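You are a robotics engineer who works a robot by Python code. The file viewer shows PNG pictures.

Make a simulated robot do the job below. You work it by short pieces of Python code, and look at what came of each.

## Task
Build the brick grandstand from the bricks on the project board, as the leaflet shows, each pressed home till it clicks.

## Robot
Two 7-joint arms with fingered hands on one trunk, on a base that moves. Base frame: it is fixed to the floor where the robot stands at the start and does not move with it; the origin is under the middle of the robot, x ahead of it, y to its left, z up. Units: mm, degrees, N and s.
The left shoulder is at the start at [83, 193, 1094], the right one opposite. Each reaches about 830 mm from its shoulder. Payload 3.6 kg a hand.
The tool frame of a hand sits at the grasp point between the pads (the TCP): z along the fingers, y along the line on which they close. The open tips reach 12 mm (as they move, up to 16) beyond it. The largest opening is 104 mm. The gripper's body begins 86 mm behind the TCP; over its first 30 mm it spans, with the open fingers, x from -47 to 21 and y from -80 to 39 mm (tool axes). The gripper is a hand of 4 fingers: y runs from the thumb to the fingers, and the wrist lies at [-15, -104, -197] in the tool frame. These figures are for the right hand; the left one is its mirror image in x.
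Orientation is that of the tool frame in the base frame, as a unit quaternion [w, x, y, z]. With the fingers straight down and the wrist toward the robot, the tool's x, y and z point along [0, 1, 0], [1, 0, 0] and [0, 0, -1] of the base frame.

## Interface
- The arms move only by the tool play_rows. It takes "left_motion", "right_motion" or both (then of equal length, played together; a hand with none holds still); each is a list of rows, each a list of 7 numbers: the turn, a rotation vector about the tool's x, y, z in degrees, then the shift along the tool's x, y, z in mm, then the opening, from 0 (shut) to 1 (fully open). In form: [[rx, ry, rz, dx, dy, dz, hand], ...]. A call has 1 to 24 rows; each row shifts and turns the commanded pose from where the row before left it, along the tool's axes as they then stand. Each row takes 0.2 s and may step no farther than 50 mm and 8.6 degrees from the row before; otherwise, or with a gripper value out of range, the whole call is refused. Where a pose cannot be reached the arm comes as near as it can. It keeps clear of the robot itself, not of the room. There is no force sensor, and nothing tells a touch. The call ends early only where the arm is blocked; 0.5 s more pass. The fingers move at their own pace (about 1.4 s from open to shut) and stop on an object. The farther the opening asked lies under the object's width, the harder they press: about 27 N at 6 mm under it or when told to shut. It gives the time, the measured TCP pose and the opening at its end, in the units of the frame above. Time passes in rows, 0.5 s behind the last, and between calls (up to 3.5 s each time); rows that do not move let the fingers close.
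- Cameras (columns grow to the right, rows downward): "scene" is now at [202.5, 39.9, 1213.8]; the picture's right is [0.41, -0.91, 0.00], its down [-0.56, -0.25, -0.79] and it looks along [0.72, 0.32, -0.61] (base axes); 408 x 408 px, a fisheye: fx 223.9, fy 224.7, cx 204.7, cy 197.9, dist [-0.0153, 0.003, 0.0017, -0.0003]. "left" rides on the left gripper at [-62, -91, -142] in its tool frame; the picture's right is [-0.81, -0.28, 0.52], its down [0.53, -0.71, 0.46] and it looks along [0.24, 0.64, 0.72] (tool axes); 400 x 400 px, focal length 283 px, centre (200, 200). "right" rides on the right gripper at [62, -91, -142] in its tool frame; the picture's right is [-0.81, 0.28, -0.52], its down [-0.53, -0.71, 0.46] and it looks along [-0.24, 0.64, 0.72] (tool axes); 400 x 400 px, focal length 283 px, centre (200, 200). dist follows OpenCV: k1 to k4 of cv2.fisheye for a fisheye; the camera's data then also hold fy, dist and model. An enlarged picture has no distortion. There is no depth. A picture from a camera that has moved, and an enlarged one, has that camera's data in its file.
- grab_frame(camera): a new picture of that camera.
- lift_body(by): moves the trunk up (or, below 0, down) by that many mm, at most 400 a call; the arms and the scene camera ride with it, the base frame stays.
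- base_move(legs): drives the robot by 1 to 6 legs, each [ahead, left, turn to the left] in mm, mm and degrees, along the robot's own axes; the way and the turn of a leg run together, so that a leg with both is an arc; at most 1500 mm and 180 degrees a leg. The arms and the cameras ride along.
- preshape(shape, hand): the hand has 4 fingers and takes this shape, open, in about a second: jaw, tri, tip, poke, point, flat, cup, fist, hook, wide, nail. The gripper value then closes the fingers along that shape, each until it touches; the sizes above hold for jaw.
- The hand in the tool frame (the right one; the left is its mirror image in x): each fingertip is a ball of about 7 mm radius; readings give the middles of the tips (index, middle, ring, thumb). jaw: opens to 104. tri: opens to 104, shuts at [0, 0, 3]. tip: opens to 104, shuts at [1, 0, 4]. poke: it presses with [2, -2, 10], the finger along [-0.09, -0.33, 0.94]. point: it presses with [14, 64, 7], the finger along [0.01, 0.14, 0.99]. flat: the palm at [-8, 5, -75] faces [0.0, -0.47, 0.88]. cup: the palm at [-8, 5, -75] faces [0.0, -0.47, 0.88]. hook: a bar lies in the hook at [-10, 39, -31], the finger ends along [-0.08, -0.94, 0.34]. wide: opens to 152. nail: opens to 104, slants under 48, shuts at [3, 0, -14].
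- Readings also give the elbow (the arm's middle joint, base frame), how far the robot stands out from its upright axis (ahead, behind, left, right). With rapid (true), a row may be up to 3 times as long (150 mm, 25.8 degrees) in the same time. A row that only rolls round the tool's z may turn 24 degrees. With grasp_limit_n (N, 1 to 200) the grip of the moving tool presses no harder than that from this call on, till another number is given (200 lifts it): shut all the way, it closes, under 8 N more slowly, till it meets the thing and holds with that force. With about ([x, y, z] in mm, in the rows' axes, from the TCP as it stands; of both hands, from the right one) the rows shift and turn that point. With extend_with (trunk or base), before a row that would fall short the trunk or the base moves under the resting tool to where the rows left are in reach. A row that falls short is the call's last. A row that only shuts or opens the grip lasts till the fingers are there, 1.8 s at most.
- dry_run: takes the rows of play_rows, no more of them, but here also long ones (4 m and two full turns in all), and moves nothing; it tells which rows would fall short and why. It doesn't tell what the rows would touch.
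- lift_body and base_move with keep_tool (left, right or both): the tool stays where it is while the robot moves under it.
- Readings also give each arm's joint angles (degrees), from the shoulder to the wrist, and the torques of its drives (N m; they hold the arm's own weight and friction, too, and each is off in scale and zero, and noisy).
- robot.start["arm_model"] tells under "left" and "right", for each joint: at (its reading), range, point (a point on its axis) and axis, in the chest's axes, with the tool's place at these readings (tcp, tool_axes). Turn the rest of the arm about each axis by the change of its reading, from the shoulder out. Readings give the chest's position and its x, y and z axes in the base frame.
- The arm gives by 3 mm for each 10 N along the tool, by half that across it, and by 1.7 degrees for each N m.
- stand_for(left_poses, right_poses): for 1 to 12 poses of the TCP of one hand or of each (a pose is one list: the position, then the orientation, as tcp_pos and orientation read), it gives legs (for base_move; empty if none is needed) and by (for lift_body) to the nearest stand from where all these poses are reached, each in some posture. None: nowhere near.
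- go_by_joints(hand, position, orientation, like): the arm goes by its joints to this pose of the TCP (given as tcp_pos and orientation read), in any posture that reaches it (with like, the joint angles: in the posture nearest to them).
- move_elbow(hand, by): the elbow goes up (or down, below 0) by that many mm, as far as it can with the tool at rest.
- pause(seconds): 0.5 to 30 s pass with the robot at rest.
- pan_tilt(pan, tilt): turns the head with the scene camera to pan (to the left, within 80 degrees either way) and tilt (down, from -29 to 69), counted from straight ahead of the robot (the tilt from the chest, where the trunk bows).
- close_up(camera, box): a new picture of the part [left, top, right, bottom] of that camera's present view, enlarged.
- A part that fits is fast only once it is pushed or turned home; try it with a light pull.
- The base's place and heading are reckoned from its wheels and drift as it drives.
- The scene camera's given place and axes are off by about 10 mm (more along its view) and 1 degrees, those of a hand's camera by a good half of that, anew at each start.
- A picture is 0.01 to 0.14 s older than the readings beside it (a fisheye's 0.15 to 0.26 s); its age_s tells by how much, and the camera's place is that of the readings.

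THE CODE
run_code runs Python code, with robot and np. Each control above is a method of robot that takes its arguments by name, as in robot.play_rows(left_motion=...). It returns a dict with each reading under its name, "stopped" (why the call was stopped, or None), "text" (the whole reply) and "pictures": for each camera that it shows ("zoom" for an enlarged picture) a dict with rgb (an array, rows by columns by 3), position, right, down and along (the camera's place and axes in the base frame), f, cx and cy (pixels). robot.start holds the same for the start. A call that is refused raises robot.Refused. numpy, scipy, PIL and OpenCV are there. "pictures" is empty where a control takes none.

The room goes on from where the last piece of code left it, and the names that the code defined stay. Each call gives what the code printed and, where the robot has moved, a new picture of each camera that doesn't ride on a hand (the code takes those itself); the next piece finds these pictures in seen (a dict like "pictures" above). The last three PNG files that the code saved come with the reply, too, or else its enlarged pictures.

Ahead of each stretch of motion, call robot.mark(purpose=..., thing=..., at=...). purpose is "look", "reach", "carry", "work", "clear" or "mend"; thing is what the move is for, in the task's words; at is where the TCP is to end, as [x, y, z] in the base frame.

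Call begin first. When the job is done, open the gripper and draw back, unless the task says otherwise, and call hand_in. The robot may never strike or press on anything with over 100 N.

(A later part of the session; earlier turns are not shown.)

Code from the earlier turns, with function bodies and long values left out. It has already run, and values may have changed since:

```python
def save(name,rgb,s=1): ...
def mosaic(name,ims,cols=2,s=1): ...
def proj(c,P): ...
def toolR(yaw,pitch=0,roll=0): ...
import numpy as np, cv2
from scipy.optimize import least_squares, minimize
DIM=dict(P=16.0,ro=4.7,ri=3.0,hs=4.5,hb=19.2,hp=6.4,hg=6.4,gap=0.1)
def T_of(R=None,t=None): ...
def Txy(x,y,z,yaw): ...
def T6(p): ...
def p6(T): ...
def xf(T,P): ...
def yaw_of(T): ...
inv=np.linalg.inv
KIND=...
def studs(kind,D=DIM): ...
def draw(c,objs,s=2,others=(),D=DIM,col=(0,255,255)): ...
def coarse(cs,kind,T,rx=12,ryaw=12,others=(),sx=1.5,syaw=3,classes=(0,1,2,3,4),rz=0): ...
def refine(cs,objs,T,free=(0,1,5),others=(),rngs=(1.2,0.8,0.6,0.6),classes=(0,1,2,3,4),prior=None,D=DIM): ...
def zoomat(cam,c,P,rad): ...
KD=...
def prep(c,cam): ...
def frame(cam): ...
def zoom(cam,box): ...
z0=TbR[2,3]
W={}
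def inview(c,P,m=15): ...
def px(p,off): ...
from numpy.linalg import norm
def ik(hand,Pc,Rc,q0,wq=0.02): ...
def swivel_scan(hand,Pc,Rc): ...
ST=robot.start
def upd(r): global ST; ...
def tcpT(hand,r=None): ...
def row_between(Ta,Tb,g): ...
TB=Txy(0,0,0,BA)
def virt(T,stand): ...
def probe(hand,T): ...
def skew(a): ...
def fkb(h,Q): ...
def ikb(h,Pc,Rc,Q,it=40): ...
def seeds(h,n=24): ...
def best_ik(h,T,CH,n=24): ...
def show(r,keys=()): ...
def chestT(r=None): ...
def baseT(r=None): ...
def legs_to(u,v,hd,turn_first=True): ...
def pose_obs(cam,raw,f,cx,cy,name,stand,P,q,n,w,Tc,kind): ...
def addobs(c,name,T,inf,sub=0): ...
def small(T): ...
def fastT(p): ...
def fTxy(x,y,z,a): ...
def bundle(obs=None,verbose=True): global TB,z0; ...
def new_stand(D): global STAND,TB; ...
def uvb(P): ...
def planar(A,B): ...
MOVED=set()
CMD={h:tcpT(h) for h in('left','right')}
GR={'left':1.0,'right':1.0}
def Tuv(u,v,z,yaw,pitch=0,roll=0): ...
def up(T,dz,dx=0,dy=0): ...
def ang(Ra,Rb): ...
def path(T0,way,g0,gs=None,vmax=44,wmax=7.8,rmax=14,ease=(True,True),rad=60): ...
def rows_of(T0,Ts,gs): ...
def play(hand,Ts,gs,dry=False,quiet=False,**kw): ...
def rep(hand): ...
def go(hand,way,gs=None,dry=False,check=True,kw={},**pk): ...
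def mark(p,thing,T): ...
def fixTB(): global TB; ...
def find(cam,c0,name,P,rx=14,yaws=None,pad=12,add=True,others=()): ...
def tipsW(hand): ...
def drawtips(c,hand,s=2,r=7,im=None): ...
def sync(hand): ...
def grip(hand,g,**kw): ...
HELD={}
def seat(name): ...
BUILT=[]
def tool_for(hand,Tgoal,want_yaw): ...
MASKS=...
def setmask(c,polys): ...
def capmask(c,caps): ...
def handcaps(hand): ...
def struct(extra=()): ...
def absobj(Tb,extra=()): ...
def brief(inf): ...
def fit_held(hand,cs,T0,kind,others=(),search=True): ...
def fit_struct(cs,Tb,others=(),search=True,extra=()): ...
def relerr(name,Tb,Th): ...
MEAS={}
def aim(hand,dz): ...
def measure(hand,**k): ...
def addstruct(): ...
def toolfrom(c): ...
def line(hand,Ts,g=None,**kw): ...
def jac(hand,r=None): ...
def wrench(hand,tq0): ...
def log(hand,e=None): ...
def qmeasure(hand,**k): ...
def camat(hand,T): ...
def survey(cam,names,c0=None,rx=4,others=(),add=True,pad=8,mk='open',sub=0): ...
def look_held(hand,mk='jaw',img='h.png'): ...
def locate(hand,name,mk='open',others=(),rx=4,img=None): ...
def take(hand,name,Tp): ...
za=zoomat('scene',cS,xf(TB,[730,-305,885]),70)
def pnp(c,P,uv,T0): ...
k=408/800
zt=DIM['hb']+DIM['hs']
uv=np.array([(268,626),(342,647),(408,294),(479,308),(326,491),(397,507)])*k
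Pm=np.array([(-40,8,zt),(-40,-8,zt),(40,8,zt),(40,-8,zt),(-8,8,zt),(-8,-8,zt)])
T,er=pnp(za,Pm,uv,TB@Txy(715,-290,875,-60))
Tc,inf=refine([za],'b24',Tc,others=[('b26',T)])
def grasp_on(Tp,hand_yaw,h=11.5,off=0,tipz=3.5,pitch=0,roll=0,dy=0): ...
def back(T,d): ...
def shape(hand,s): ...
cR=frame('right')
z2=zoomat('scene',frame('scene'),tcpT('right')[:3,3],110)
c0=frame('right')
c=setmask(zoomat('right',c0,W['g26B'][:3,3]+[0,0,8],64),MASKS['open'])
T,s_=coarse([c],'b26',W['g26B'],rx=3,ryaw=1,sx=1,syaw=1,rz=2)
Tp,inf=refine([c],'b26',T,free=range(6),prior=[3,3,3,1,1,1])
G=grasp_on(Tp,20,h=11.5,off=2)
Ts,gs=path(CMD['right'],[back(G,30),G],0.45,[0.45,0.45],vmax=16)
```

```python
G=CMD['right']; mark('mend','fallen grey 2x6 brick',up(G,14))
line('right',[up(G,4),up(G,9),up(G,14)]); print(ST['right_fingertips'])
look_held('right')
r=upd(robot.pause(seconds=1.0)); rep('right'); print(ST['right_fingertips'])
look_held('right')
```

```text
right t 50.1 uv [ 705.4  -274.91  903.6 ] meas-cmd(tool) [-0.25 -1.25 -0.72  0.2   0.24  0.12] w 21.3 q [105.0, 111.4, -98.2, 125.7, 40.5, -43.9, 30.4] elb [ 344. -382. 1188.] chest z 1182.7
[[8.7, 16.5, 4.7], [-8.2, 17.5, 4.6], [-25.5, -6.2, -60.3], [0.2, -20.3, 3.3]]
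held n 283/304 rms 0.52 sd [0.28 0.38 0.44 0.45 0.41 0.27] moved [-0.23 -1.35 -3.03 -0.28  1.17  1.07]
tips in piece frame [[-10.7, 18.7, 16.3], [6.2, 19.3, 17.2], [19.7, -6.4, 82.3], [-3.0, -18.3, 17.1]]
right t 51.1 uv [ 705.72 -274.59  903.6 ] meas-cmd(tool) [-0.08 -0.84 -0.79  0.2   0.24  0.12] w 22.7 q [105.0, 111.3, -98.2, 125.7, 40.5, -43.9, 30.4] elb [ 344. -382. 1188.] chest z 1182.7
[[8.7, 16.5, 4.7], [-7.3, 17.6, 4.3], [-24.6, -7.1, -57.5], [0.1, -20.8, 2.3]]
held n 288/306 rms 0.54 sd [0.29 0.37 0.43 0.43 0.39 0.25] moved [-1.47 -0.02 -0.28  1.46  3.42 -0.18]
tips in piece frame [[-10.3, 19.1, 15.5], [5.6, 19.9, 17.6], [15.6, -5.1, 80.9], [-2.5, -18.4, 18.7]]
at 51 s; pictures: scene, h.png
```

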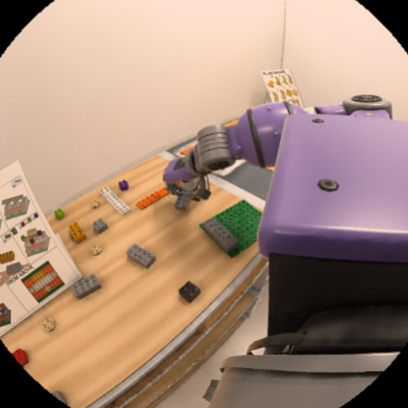

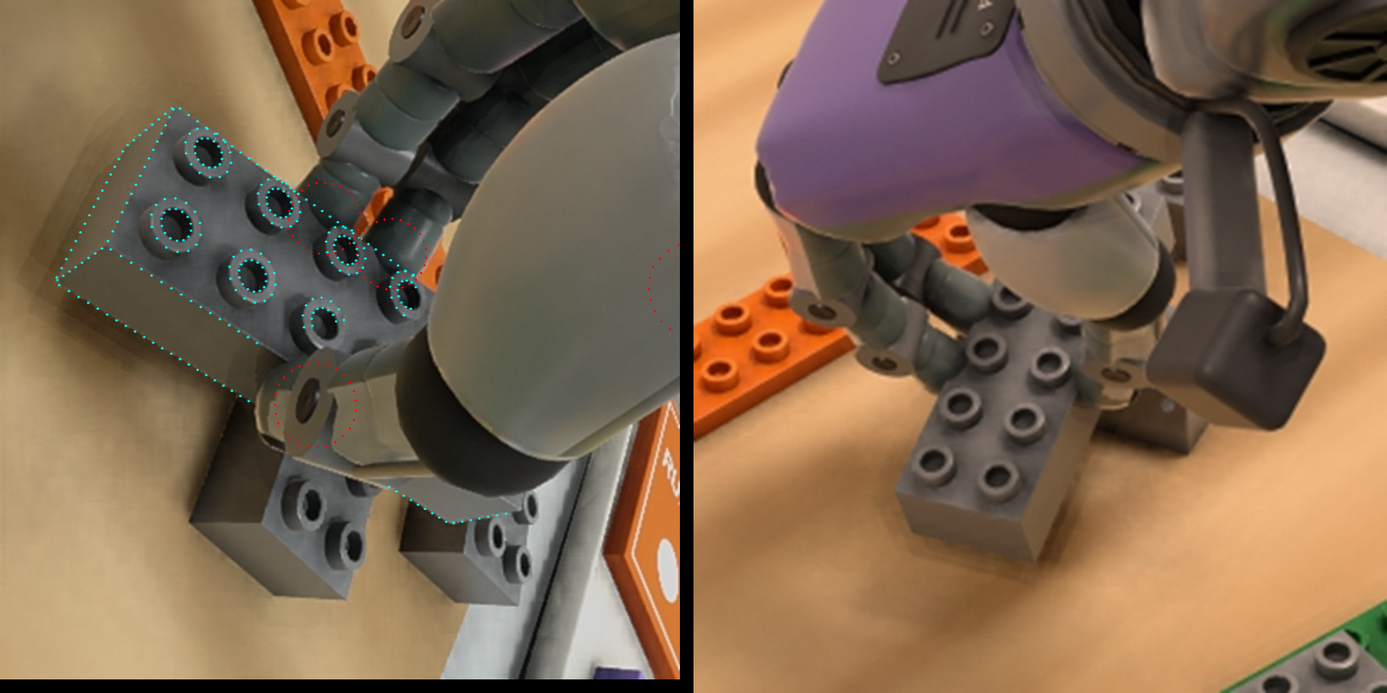

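```python
r=upd(robot.play_rows(right_motion=[[0,0,0,0,0,0,0.235]]*2,grasp_limit_n=3)); rep('right'); print(ST['right_fingertips'])
look_held('right')
r=upd(robot.pause(seconds=1.0)); rep('right'); print(ST['right_fingertips'])
look_held('right')
```

```text
right t 51.5 uv [ 705.72 -274.59  903.6 ] meas-cmd(tool) [-0.08 -0.84 -0.79  0.2   0.24  0.12] w 22.7 q [105.0, 111.3, -98.2, 125.7, 40.5, -43.9, 30.4] elb [ 344. -382. 1188.] chest z 1182.7
[[8.7, 16.5, 4.7], [-7.3, 17.6, 4.3], [-24.6, -7.1, -57.5], [0.1, -20.8, 2.3]]
held n 287/306 rms 0.55 sd [0.32 0.36 0.42 0.43 0.39 0.25] moved [-0.02 -0.02  0.02 -0.01  0.01 -0.  ]
tips in piece frame [[-10.2, 19.1, 15.5], [5.6, 20.0, 17.6], [15.7, -5.1, 80.9], [-2.5, -18.3, 18.7]]
right t 52.5 uv [ 705.69 -274.69  903.6 ] meas-cmd(tool) [-0.15 -0.91 -0.76  0.2   0.24  0.12] w 24.7 q [105.0, 111.3, -98.2, 125.7, 40.5, -43.9, 30.4] elb [ 344. -382. 1188.] chest z 1182.7
[[8.7, 16.5, 4.7], [-7.3, 17.6, 4.3], [-24.5, -5.7, -57.0], [-0.3, -20.6, 2.5]]
held n 283/303 rms 0.55 sd [0.31 0.36 0.42 0.43 0.39 0.25] moved [-0.01 -0.4   0.38 -1.4   0.14 -0.03]
tips in piece frame [[-10.3, 19.1, 15.5], [5.6, 19.9, 17.8], [15.4, -5.2, 79.9], [-2.1, -18.2, 17.7]]
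at 53 s; pictures: scene, h.png
```

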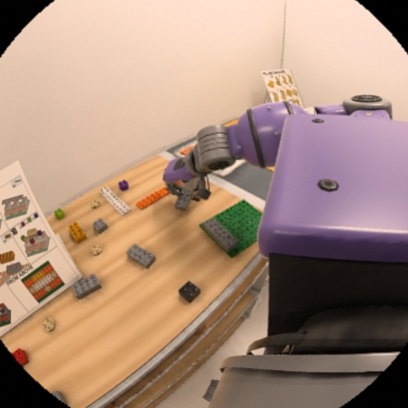

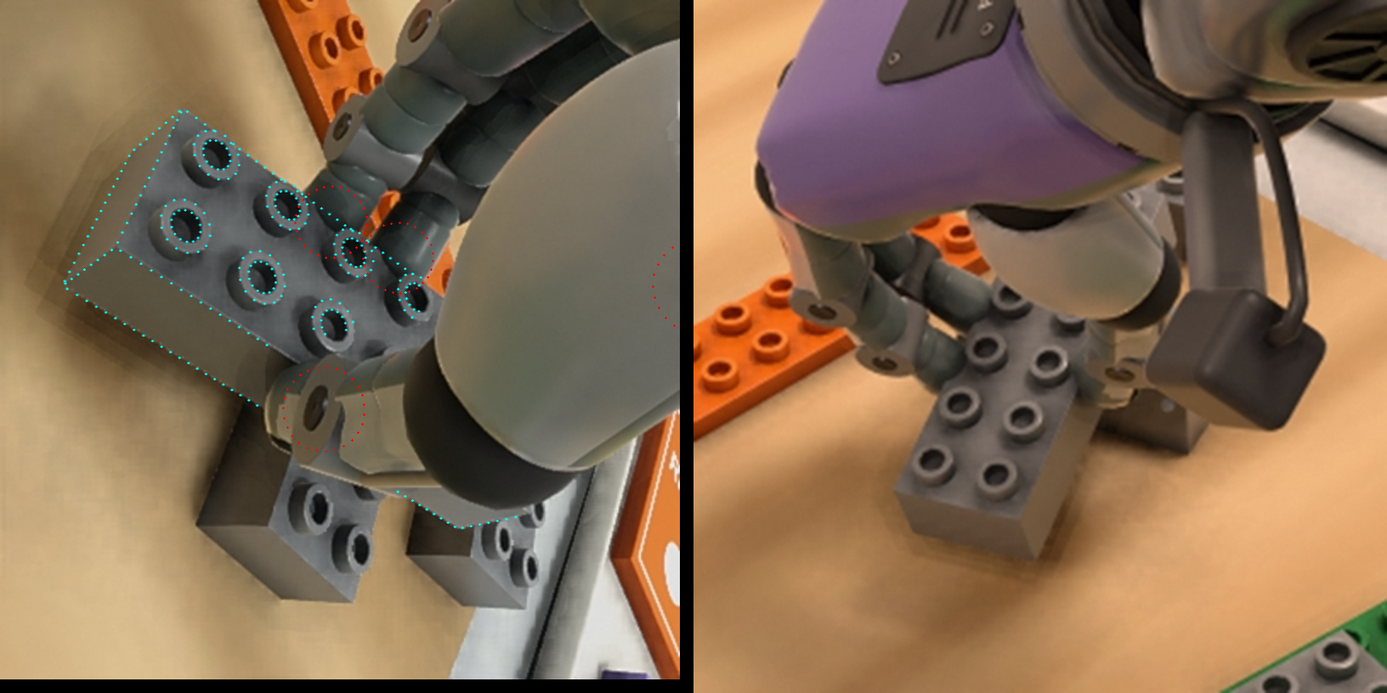

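```python
Th=toolfrom(frame('right'))@HELD['right'][1]
print(xf(Th,[[-48,16,0],[-48,-16,0],[48,16,0],[48,-16,0]])[:,2]-z0, p6(inv(W['g26B'])@Th))
cS=frame('scene'); z2=capmask(zoomat('scene',cS,Th[:3,3],60),handcaps('right'))
T,inf=refine([z2],'b26',Th,free=range(6),prior=[3,3,3,3,3,3]); print(xf(T,[[-48,16,0],[-48,-16,0],[48,16,0],[48,-16,0]])[:,2]-z0,brief(inf))
print(xf(inv(T),xf(W['g24C'],np.c_[studs('b24'),np.full(8,23.5)])).round(1))
z3=zoomat('right',frame('right'),tcpT('right')[:3,3],26)
mosaic('a.png',[cv2.resize(z3['rgb'],(800,800),interpolation=cv2.INTER_CUBIC),draw(z2,[('b26',T)])],2)
```

```text
[11.75 12.35 39.68 40.29] [ 2.11 -3.36  7.31 -1.52  6.15  0.6 ]
[11.58 12.26 39.83 40.51] n 248/343 rms 0.54 sd [1.18 0.96 1.79 0.66 0.53 0.33]
[[ 27.6 -19.6 -11.6]
 [ 12.4 -18.6  -6.9]
 [ 28.7  -3.6 -11.6]
 [ 13.4  -2.6  -6.9]
 [ 29.7  12.4 -11.5]
 [ 14.5  13.3  -6.8]
 [ 30.7  28.3 -11.5]
 [ 15.5  29.3  -6.8]]
at 53 s; pictures: a.png
```

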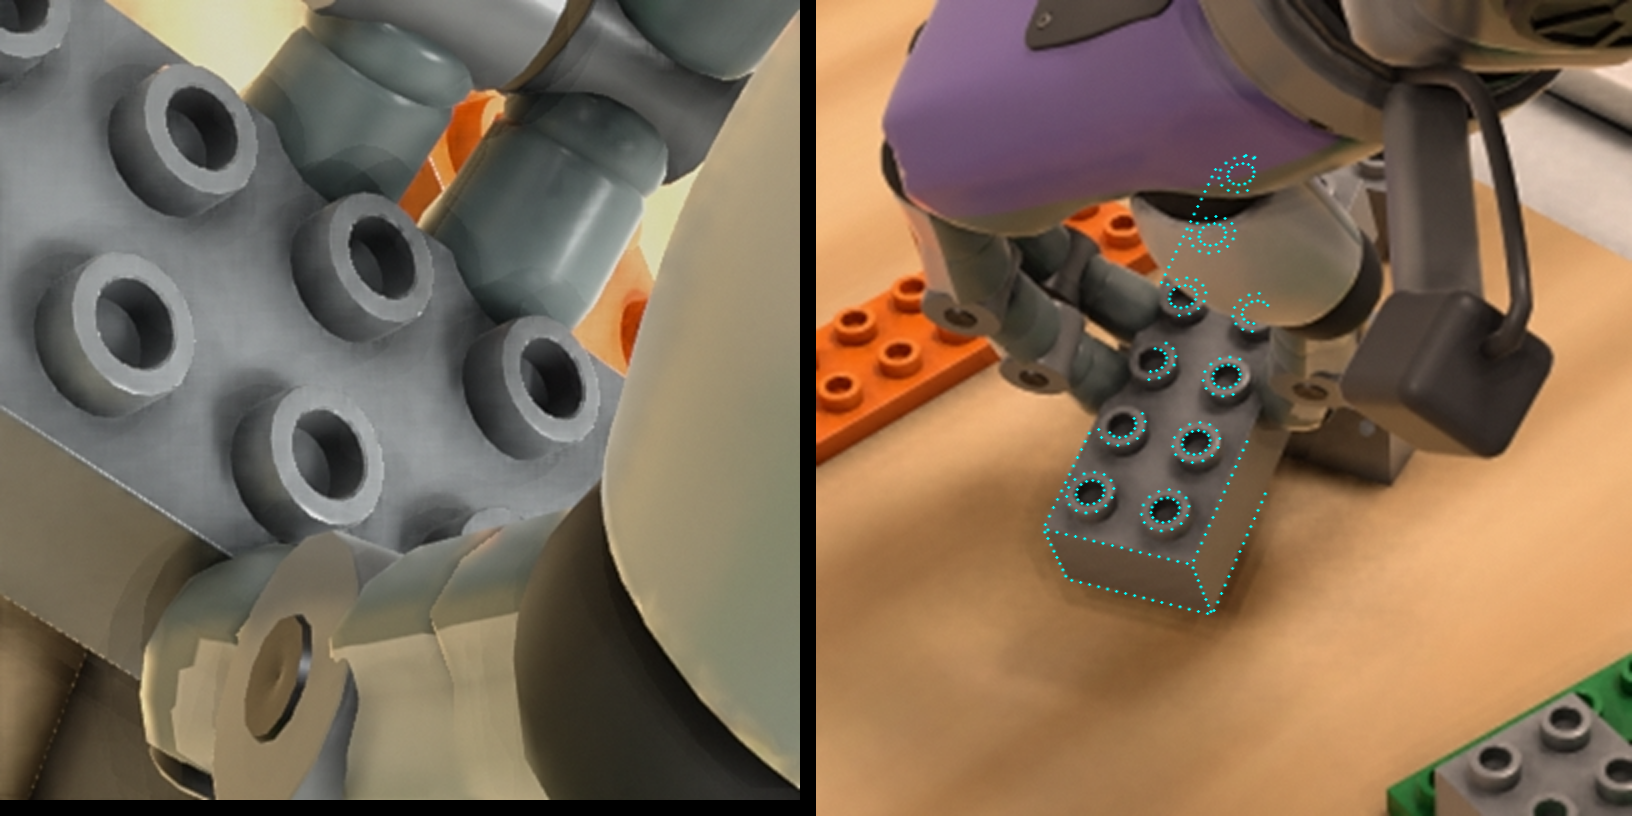

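```python
def heldT(hand): return CMD[hand]@HELD[hand][1]
def via_piece(hand,Tp,want): return tool_for(hand,Tp,want)
S=W['base']@seat('g26B'); P=tool_for('right',S,78); mark('carry','second grey 2x6 brick',P)
Th=heldT('right')
V1=tool_for('right',TB@Txy(700,-284,z0+36,-62),28)
V2=tool_for('right',S@Txy(75,-2,27,-12),66)
V3=tool_for('right',S@Txy(15,0,16,0),78)
go('right',[V1,V2,V3,up(P,9)],vmax=22,wmax=6,rad=25)
print(ST['right_fingertips'])
e=measure('right')
```

```text
16 rows: every row is in reach
right t 56.2 uv [ 542.71 -300.76  894.  ] meas-cmd(tool) [ 0.16  0.03 -0.62 -0.12 -0.07  0.4 ] w 22.2 q [115.2, 131.2, -105.2, 109.9, 126.9, -64.7, -95.8] elb [ 236. -372. 1171.] chest z 1182.9
[[8.7, 16.5, 4.7], [-8.3, 19.3, 4.6], [-24.8, -6.8, -57.2], [-0.1, -20.2, 3.5]]
held n 574/610 rms 0.61 sd [0.19 0.24 0.28 0.31 0.24 0.17] moved in hand [-0.4   0.26 -0.6   0.96  1.67  1.01]
struct n 2005/2187 rms 0.75 sd [0.05 0.06 0.08 0.08 0.08 0.04] vs map [-0.74 -2.58  1.28  0.11  0.04 -0.14]
ERR hand cam [0.35 2.56 7.78 1.13 1.42 0.84]
ERR scene    [1.22 1.47 7.35 0.34 1.41 0.98] n 1212/1332 rms 0.68 sd [0.2  0.26 0.33 0.07 0.08 0.05] | n 239/278 rms 0.56 sd [0.81 0.95 1.1  0.48 0.35 0.29]
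at 56 s; pictures: scene, m.png
```

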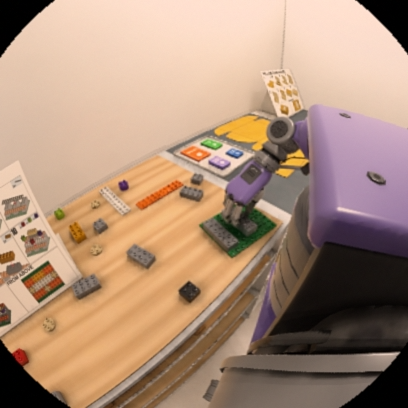

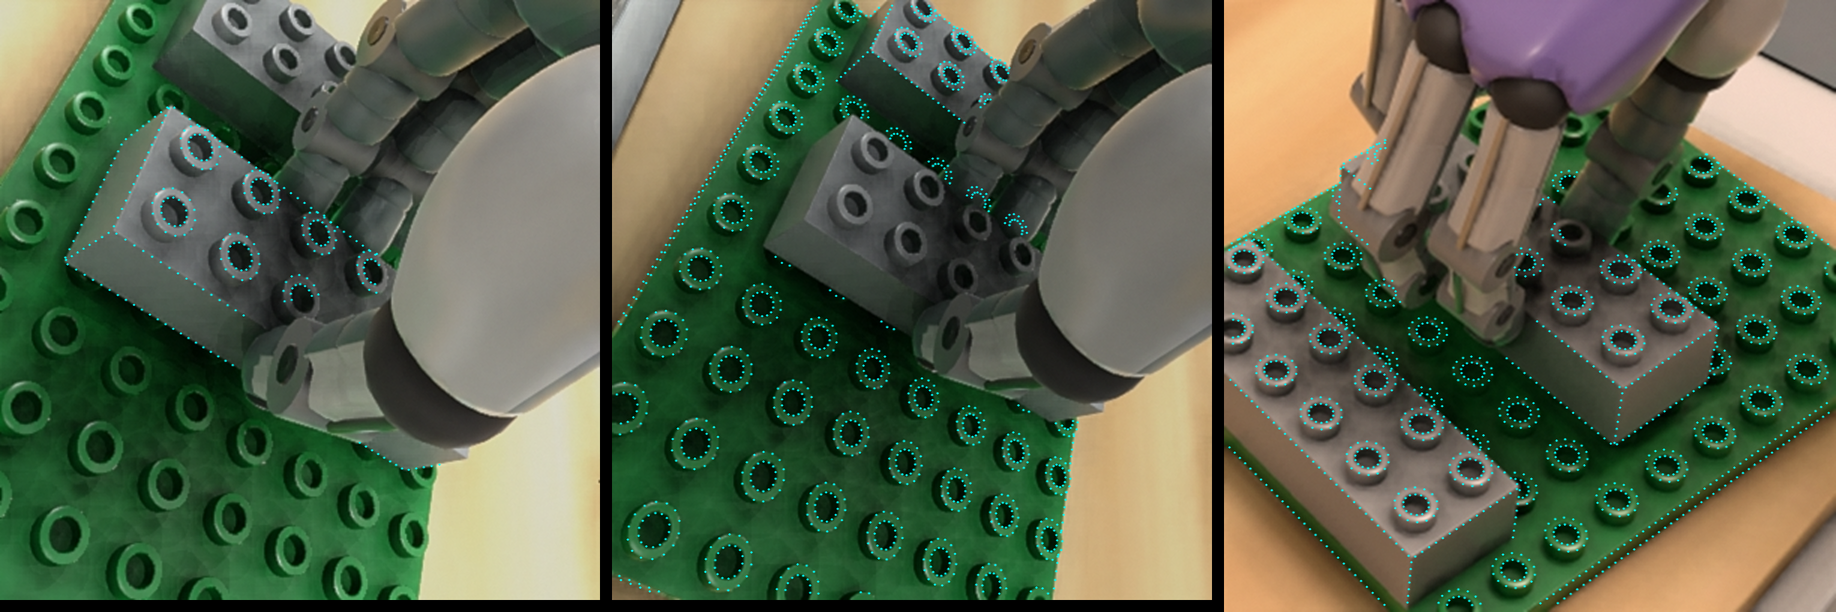

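```python
def setbase():
    Tb=MEAS['Tb']; W['base']=Txy(*Tb[:3,3],yaw_of(Tb)); MOVED.add('base')
BIAS=np.array([0.0,0.0])
def aim2(hand,dz):
    return up(aim(hand,dz),0)
setbase()
A=aim('right',5.6); go('right',[A],check=False); tq0=np.array(ST['right_joint torques'])
e=qmeasure('right')
```

```text
right t 56.9 uv [ 540.05 -303.34  891.7 ] meas-cmd(tool) [ 1.35 -0.97 -0.77 -0.43  0.06 -0.09] w 22.2 q [116.2, 132.4, -105.8, 111.1, 124.8, -63.6, -95.5] elb [ 229. -369. 1167.] chest z 1182.7
ERR hand cam [-0.44  0.68  5.12  0.39  0.4   0.35]
ERR scene    [ 0.   -0.38  4.95 -0.46  0.38  0.56] n 1192/1328 rms 0.6
at 57 s; pictures: scene, m.png
```

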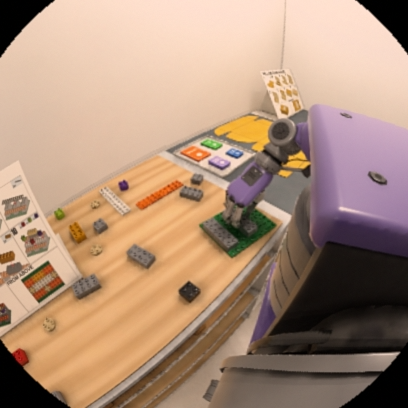

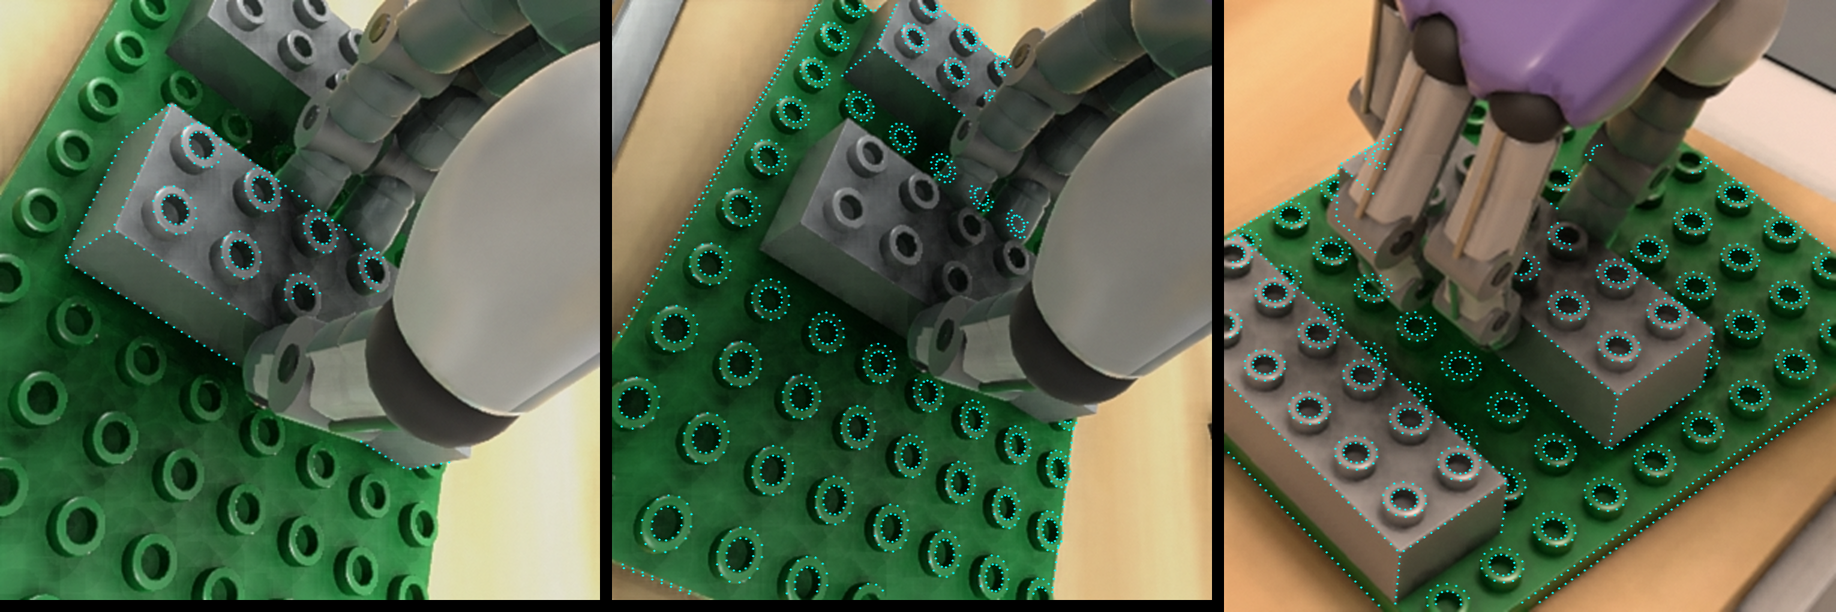

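```python
def nudge(T,dx,dy,dz=0):
    T=T.copy(); T[:3,3]+=W['base'][:3,:3]@[dx,dy,dz]; return T
A0=nudge(aim('right',0),0.05,0.3); mark('work','press the grey 2x6 brick home',A0)
line('right',[up(A0,4.6),up(A0,3.5),up(A0,2.3),up(A0,1.2)]); print('F',wrench('right',tq0)[0])
e=qmeasure('right'); print(xf(inv(HELD['right'][1]),ST['right_fingertips']).round(1).tolist())
```

```text
right t 57.9 uv [ 540.56 -301.51  889.7 ] meas-cmd(tool) [ 1.36  1.17 -2.75 -0.46  0.03  0.05] w 24.5 q [116.1, 132.8, -106.1, 111.6, 124.3, -62.6, -95.3] elb [ 226. -370. 1168.] chest z 1182.7
F [ 0.28  0.09 -3.27]
ERR hand cam [ 0.36  0.55  2.92  1.1  -0.32 -0.14]
ERR scene    [ 0.9  -1.15  2.19  0.14 -0.38  0.1 ] n 1196/1312 rms 0.7
[[-11.9, 22.6, 16.7], [4.9, 22.5, 19.4], [12.7, -3.9, 82.4], [-3.3, -19.7, 18.5]]
at 58 s; pictures: scene, m.png
```

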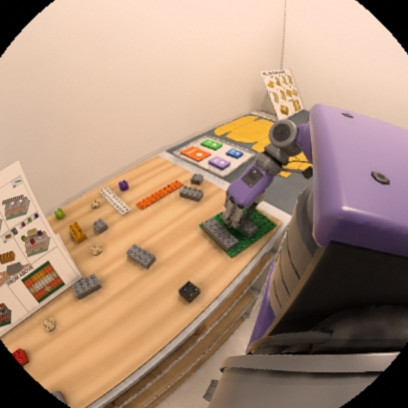

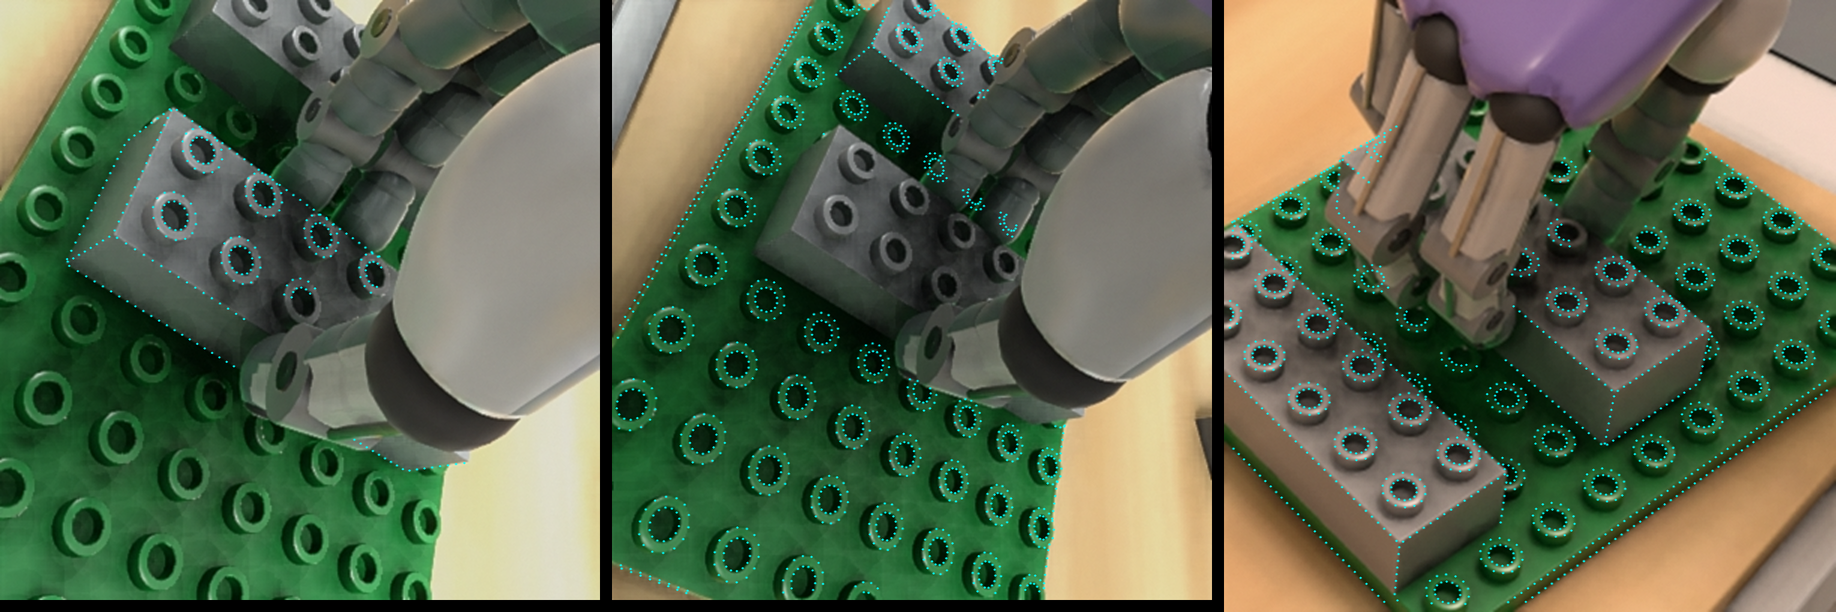

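```python
MASKS['shut']=[np.array([(545,300),(550,258),(568,224),(600,213),(640,216),(720,236),(800,244),(800,636),(766,608),(726,558),(690,497),(642,530),(560,575),(520,585),(470,570),(420,565),(375,545),(370,470),(400,400),(430,365),(466,312),(522,258)])/2,
               np.array([(550,250),(522,258),(466,312),(436,362),(408,388),(408,422),(470,464),(565,355)])/2]
def cmd_frame(hand):
    "map from the last measurement's frame to the commanded one (taken while free of load)"
    return MEAS['cmd']@inv(MEAS['Tt'])
def top_pose(name,hand_yaw,at=(0,0),Tb=None,tip=10.0):
    Tb=W['base'] if Tb is None else Tb; S=Tb@seat(name); hh=DIM[KIND[KD[name]][2]]+DIM['hs']
    S=T_of(Tb[:3,:3],S[:3,3]+Tb[:3,:3]@[at[0],at[1],0])
    return grasp_on(S,hand_yaw,h=hh+tip,tipz=0)
def check_seat(hand,name,mk='shut',scene=True):
    Tt=toolfrom(frame(hand)); HELD[hand]=(name,inv(Tt)@W['base']@seat(name)@Txy(0,0,0.7,0))
    e=qmeasure(hand,mk=mk,scene=scene); return e
def press_rows(T,start,depth,step=3.0,side=0.2):
    "rows from start mm above T to depth mm below; leans toward the wrist to cancel the arm's sideways give"
    out=[]; z=start
    while z>-depth+1e-6:
        z=max(-depth,z-step); P=up(T,z); P[:3,3]-=T[:3,1]*side*max(0,-z); out.append(P)
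    return out
Tp=top_pose('g26B',78); cur=CMD['right']; mark('work','press the grey 2x6 brick home',Tp)
Ts=[up(cur,1.5),up(cur,3)]; gs=[0.40,0.40]
a,b=path(Ts[-1],[up(cur,17),up(Tp,9)],0.40,[0.38,0.03],vmax=8,wmax=4,ease=(False,False),rad=4); Ts+=a+[up(Tp,8),up(Tp,6)]; gs+=b+[0.03,0.03]
print([(round(T[2,3],1),round(g,2)) for T,g in zip(Ts,gs)])
play('right',Ts,gs,grasp_limit_n=200); tq0=np.array(ST['right_joint torques']); print(ST['right_fingertips'])
e=check_seat('right','g26B'); print(xf(inv(MEAS['Tb']@seat('g26B')),xf(MEAS['Tt'],ST['right_fingertips'])).round(1).tolist())
```

```text
[(np.float64(888.7), 0.4), (np.float64(890.2), 0.4), (np.float64(897.8), 0.39), (np.float64(904.2), 0.34), (np.float64(906.0), 0.19), (np.float64(907.5), 0.03), (np.float64(906.5), 0.03), (np.float64(904.5), 0.03)]
right t 60.0 uv [ 541.78 -304.77  906.6 ] meas-cmd(tool) [ 1.98  0.82 -2.14 -0.34 -0.02  0.  ] w 6.4 q [112.7, 127.0, -101.7, 106.3, 127.5, -70.8, -91.4] elb [ 258. -378. 1181.] chest z 1182.7
[[9.1, 9.1, 3.6], [-8.9, 9.1, 3.7], [-24.6, -6.5, -56.4], [1.4, -10.6, 2.3]]
ERR hand cam [ 0.21  0.49  3.07  1.14 -0.41 -0.16]
ERR scene    [ 0.8  -1.01  2.32  0.19 -0.38  0.11] n 1317/1425 rms 0.6
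[[-10.4, 8.6, 36.3], [7.6, 8.6, 36.2], [23.1, -7.2, 96.3], [-2.7, -11.1, 37.5]]
at 60 s; pictures: scene, m.png
```

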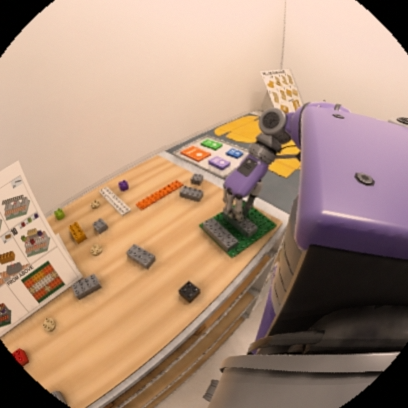

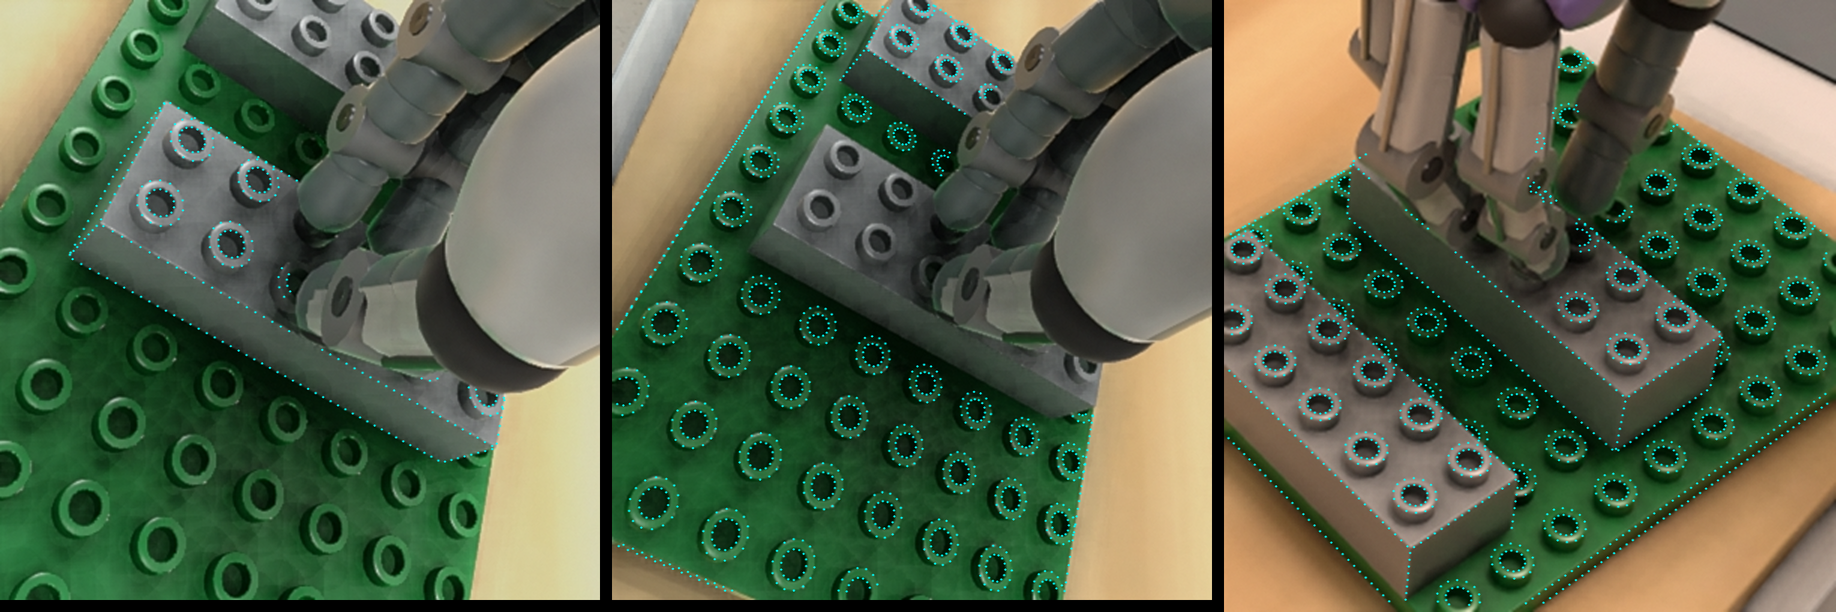

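```python
Tp=cmd_frame('right')@top_pose('g26B',78,Tb=MEAS['Tb']); s0=CMD['right'][2,3]-Tp[2,3]; print(s0)
line('right',press_rows(Tp,s0,11)); print('F',wrench('right',tq0)[0],ST['right_fingertips'])
e=check_seat('right','g26B'); print(xf(inv(MEAS['Tb']@seat('g26B')),xf(MEAS['Tt'],ST['right_fingertips'])).round(1).tolist())
```

```text
6.353808266351052
right t 61.5 uv [ 544.16 -303.67  898.7 ] meas-cmd(tool) [  1.17   4.09 -11.6   -0.91  -0.11   0.02] w 3.1 q [112.9, 126.0, -103.2, 105.4, 128.0, -70.0, -92.3] elb [ 266. -379. 1180.] chest z 1182.5
F [  1.52   8.9  -26.17] [[8.1, 7.6, 4.4], [-8.7, 7.8, 3.4], [-24.4, -7.1, -55.3], [-0.2, -10.3, 2.5]]
ERR hand cam [ 0.14  0.32 -0.02  0.52 -0.33 -0.08]
ERR scene    [ 0.89 -1.33 -0.49 -3.06 -0.29  0.15] n 1331/1443 rms 0.7
[[-8.1, 9.7, 29.0], [8.7, 9.9, 30.1], [24.3, -5.6, 88.6], [0.2, -8.2, 30.8]]
at 62 s; pictures: scene, m.png
```

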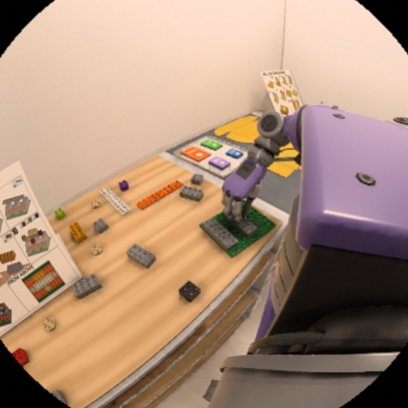

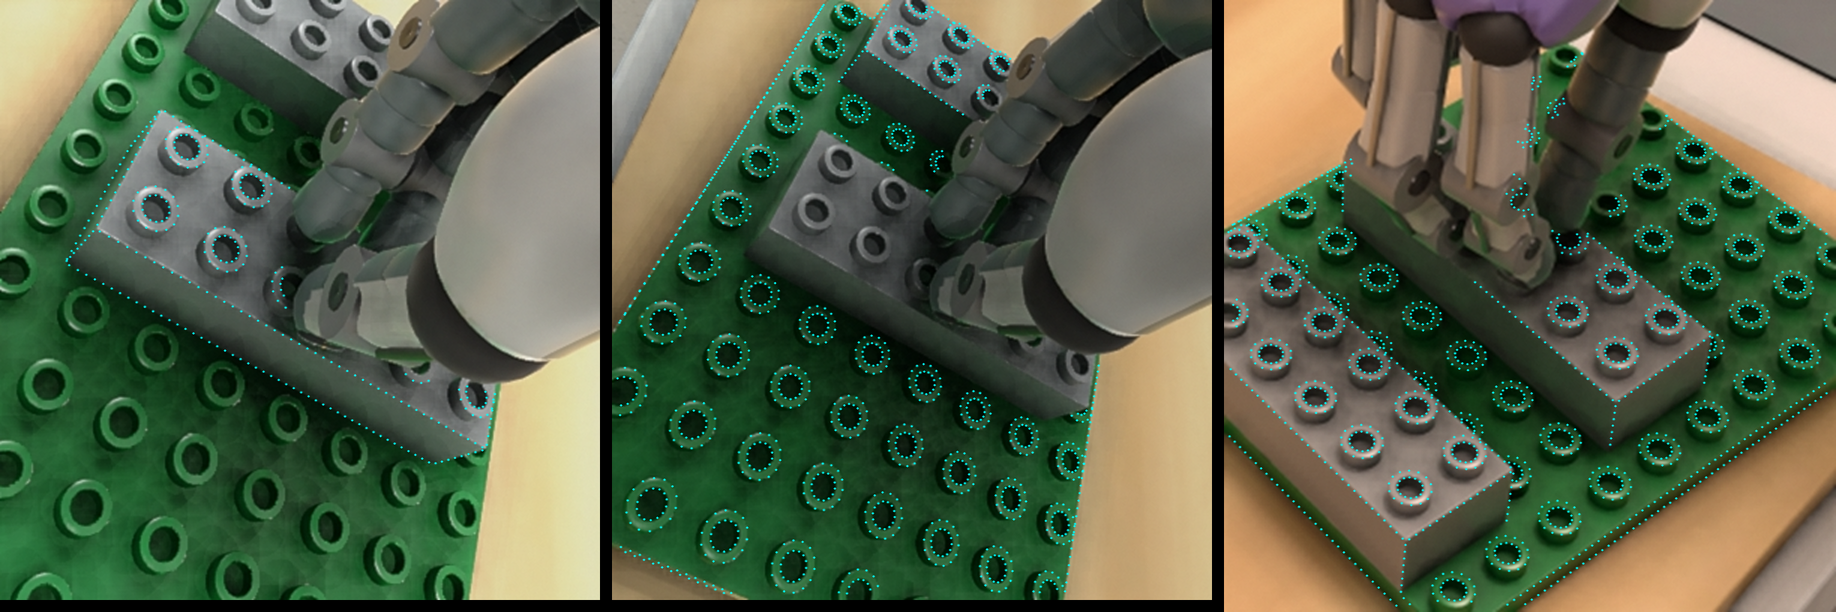

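```python
BUILT.append('g26B'); del HELD['right']; setbase(); W['g26B']=W['base']@seat('g26B')
cS=frame('scene')
LF=dict(BR=np.array([707.3,67,z0+7]),TR=np.array([863.7,64.5,z0+266]),BL=np.array([721.3,490.4,z0+7]))
LF['TL']=LF['BL']+LF['TR']-LF['BR']
def leaf_dist(P):
    "distance of base-frame points to the leaflet panel, strut and wall"
    X=uvb(P); a=LF['TR']-LF['BR']; b=LF['BL']-LF['BR']; d=X-LF['BR']
    s=np.clip(d@a/(a@a),0,1); t=np.clip(d@b/(b@b),0,1); dp=norm(d-np.outer(s,a)-np.outer(t,b),axis=1)-2
    ds=np.full(len(X),1e3)
    for vv in(145,412):
        ub=893+(vv-145)*0.033; ds=np.minimum(ds,np.hypot(X[:,1]-vv,np.maximum(0,np.maximum(X[:,0]-(ub-0.15*(X[:,2]-z0)),707+0.6*(X[:,2]-z0-7)-X[:,0]))+np.maximum(0,X[:,2]-z0-260))-2)
    return dp,ds,1026-X[:,0]
def caps_tool(hand,op=48):
    m=np.array([1 if hand=='right' else -1,1,1]); y=op/2+7; C=[]
    for x in(8,-9): C+=[('finger',(x,y,3),(x,y+10,-9),7.5),('finger',(x,y+10,-9),(x,y+17,-32),9),('finger',(x,y+17,-32),(x,30,-78),10)]
    C+=[('ring',(-28,30,-78),(-28,40,-40),10),('ring',(-28,40,-40),(-25,-7,-56),9)]
    C+=[('thumb',(0,-y,3),(0,-y-7,-20),10),('thumb',(0,-y-7,-20),(0,-45,-56),11),('thumb',(0,-45,-56),(-3,-58,-100),21)]
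    for x in(2,-26): C+=[('palm',(x,18,-88),(x*.6-5,-66,-158),23)]
    C+=[('wrist',(-15,-75,-165),(-15,-104,-197),40),('cam',(62,-91,-142),(66,-101,-153),21),('bracket',(64,-100,-158),(10,-88,-172),12)]
    return [(n,np.array(a)*m,np.array(b)*m,r) for n,a,b,r in C]
def clearance(hand,T,op=48,elbow=None):
    best={}
    C=[(n,xf(T,a),xf(T,b),r) for n,a,b,r in caps_tool(hand,op)]
    if elbow is not None:
        w=xf(T,np.array([-15 if hand=='right' else 15,-104,-197])); C+=[('forearm',w,w+(elbow-w)*0.25,40),('forearm',w+(elbow-w)*0.3,elbow,56)]
    for n,a,b,r in C:
        for k,d in zip(('panel','strut','wall'),leaf_dist(a+np.outer(np.linspace(0,1,7),b-a))):
            if d.min()-r<best.get(k,(1e9,))[0]: best[k]=(round(float(d.min()-r)),n)
    return best
def drawcaps(c,hand,T,op,s=2):
    im=cv2.resize(np.ascontiguousarray(c['rgb']),None,fx=s,fy=s,interpolation=cv2.INTER_CUBIC); m=np.zeros(im.shape[:2],np.uint8)
    for n,a,b,r in caps_tool(hand,op):
        for t in np.linspace(0,1,14):
            P=xf(T,a+(b-a)*t); u=proj(c,P)[0]*s; cv2.circle(m,(int(u[0]),int(u[1])),int(r*c['f']*s/((P-c['position'])@c['along'])),1,-1)
    cv2.drawContours(im,cv2.findContours(m,cv2.RETR_LIST,cv2.CHAIN_APPROX_NONE)[0],-1,(0,255,0),1); return im
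print(toolR(0,0,28)[:,2])
for roll in(-20,-25,-30,-35,20,25,30,35):
    for off in(-33,-25):
        G=grasp_on(W['g26C'],0,h=12.5,off=off,roll=roll); mg,q,el=best_ik('right',G,chestT())
        if G[:3,2]@TB[:3,1]>0: print(roll,off,round(mg),None if el is None else uvb(el)[0].round(),clearance('right',G,46,el),clearance('right',up(G,25,0,-20),46,el))
zl=zoomat('scene',cS,xf(TB,[790,65,1000]),170); im=cv2.resize(zl['rgb'],None,fx=2,fy=2,interpolation=cv2.INTER_CUBIC)
for P in xf(TB,np.array([LF['BR']+(LF['TR']-LF['BR'])*t for t in np.linspace(0,1,12)])): cv2.circle(im,tuple(int(x) for x in proj(zl,P)[0]*2),3,(255,0,0),-1)
zh=zoomat('scene',cS,xf(tcpT('right'),[0,-50,-110]),150)
mosaic('a.png',[im,drawcaps(zh,'right',tcpT('right'),3)])
```

```text
[ 0.    0.47 -0.88]
20 -33 59 [ 614. -139. 1081.] {'panel': (0, 'forearm'), 'strut': (1, 'cam'), 'wall': (17, 'finger')} {'panel': (-4, 'cam'), 'strut': (21, 'cam'), 'wall': (17, 'finger')}
20 -25 58 [ 615. -132. 1081.] {'panel': (-7, 'wrist'), 'strut': (-7, 'cam'), 'wall': (17, 'finger')} {'panel': (-4, 'cam'), 'strut': (13, 'cam'), 'wall': (17, 'finger')}
25 -33 59 [ 610. -149. 1079.] {'panel': (8, 'cam'), 'strut': (15, 'cam'), 'wall': (17, 'finger')} {'panel': (-4, 'cam'), 'strut': (35, 'cam'), 'wall': (17, 'finger')}
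25 -25 58 [ 612. -143. 1078.] {'panel': (8, 'wrist'), 'strut': (7, 'cam'), 'wall': (17, 'finger')} {'panel': (-4, 'cam'), 'strut': (27, 'cam'), 'wall': (17, 'finger')}
30 -33 59 [ 607. -157. 1076.] {'panel': (9, 'cam'), 'strut': (28, 'cam'), 'wall': (17, 'finger')} {'panel': (-3, 'cam'), 'strut': (48, 'cam'), 'wall': (17, 'finger')}
30 -25 58 [ 608. -152. 1076.] {'panel': (9, 'cam'), 'strut': (20, 'cam'), 'wall': (17, 'finger')} {'panel': (-3, 'cam'), 'strut': (40, 'cam'), 'wall': (17, 'finger')}
35 -33 59 [ 604. -165. 1074.] {'panel': (11, 'cam'), 'strut': (33, 'thumb'), 'wall': (17, 'finger')} {'panel': (0, 'cam'), 'strut': (51, 'thumb'), 'wall': (17, 'finger')}
35 -25 58 [ 605. -159. 1073.] {'panel': (11, 'cam'), 'strut': (28, 'thumb'), 'wall': (17, 'finger')} {'panel': (-1, 'cam'), 'strut': (45, 'thumb'), 'wall': (17, 'finger')}
at 62 s; pictures: a.png
```

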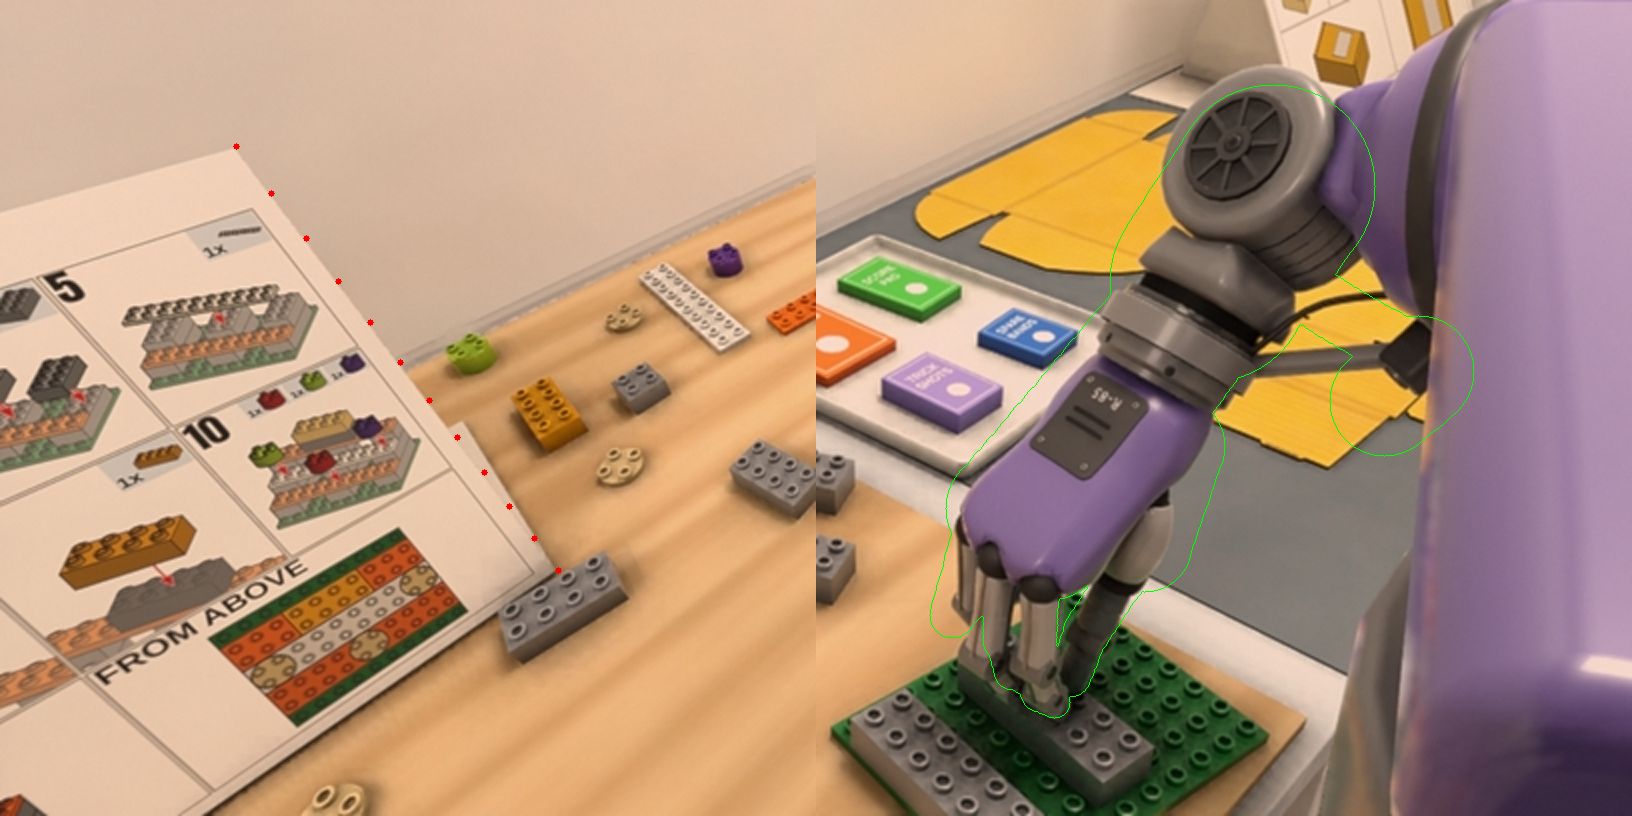

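```python
def gC(Tp,dv=0,dz=0,pitch=0,du=0): return up(grasp_on(Tp,0,h=12.5,off=-30,roll=27,pitch=pitch),dz,du,dv)
S1=gC(W['g26C'],-110,42,8)
for T in [S1,gC(W['g26C'],-70,34,9),gC(W['g26C'],-35,31,9),gC(W['g26C'],-10,12,4),gC(W['g26C'])]: print(uvb(T[:3,3])[0].round(),clearance('right',T,46,xf(TB,[600,-150,1150])))
cur=CMD['right']; mark('reach','third grey 2x6 brick',gC(W['g26C']))
way=[up(cur,75),gC(W['g26C'],-230,85,6,-50),S1]
Ts,gs=path(cur,way,0.03,[0.1,0.44,0.44]); print(min(clearance('right',T)['panel'][0] for T in Ts))
go('right',way,[0.1,0.44,0.44])
cR=frame('right'); cS=frame('scene')
zh=zoomat('scene',cS,xf(tcpT('right'),[0,-50,-110]),170)
mosaic('a.png',[draw(cR,[('b26',W['g26C']),('rb',W['lime'])]),drawcaps(zh,'right',tcpT('right'),46)])
```

```text
[953.   4. 916.] {'panel': (58, 'cam'), 'strut': (134, 'cam'), 'wall': (12, 'finger')}
[953.  44. 908.] {'panel': (26, 'cam'), 'strut': (95, 'cam'), 'wall': (12, 'finger')}
[953.  79. 905.] {'panel': (9, 'cam'), 'strut': (61, 'cam'), 'wall': (12, 'finger')}
[952. 104. 886.] {'panel': (9, 'cam'), 'strut': (30, 'cam'), 'wall': (15, 'finger')}
[952. 114. 874.] {'panel': (9, 'cam'), 'strut': (17, 'cam'), 'wall': (17, 'finger')}
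58
18 rows: every row is in reach
right t 65.6 uv [952.88   4.02 917.7 ] meas-cmd(tool) [ 0.91  0.09 -1.17  0.41  0.08 -0.03] w 45.6 q [106.0, 49.2, -83.2, 55.0, 96.9, -46.8, 27.6] elb [ 604. -200. 1132.] chest z 1182.3
at 66 s; pictures: scene, a.png
```

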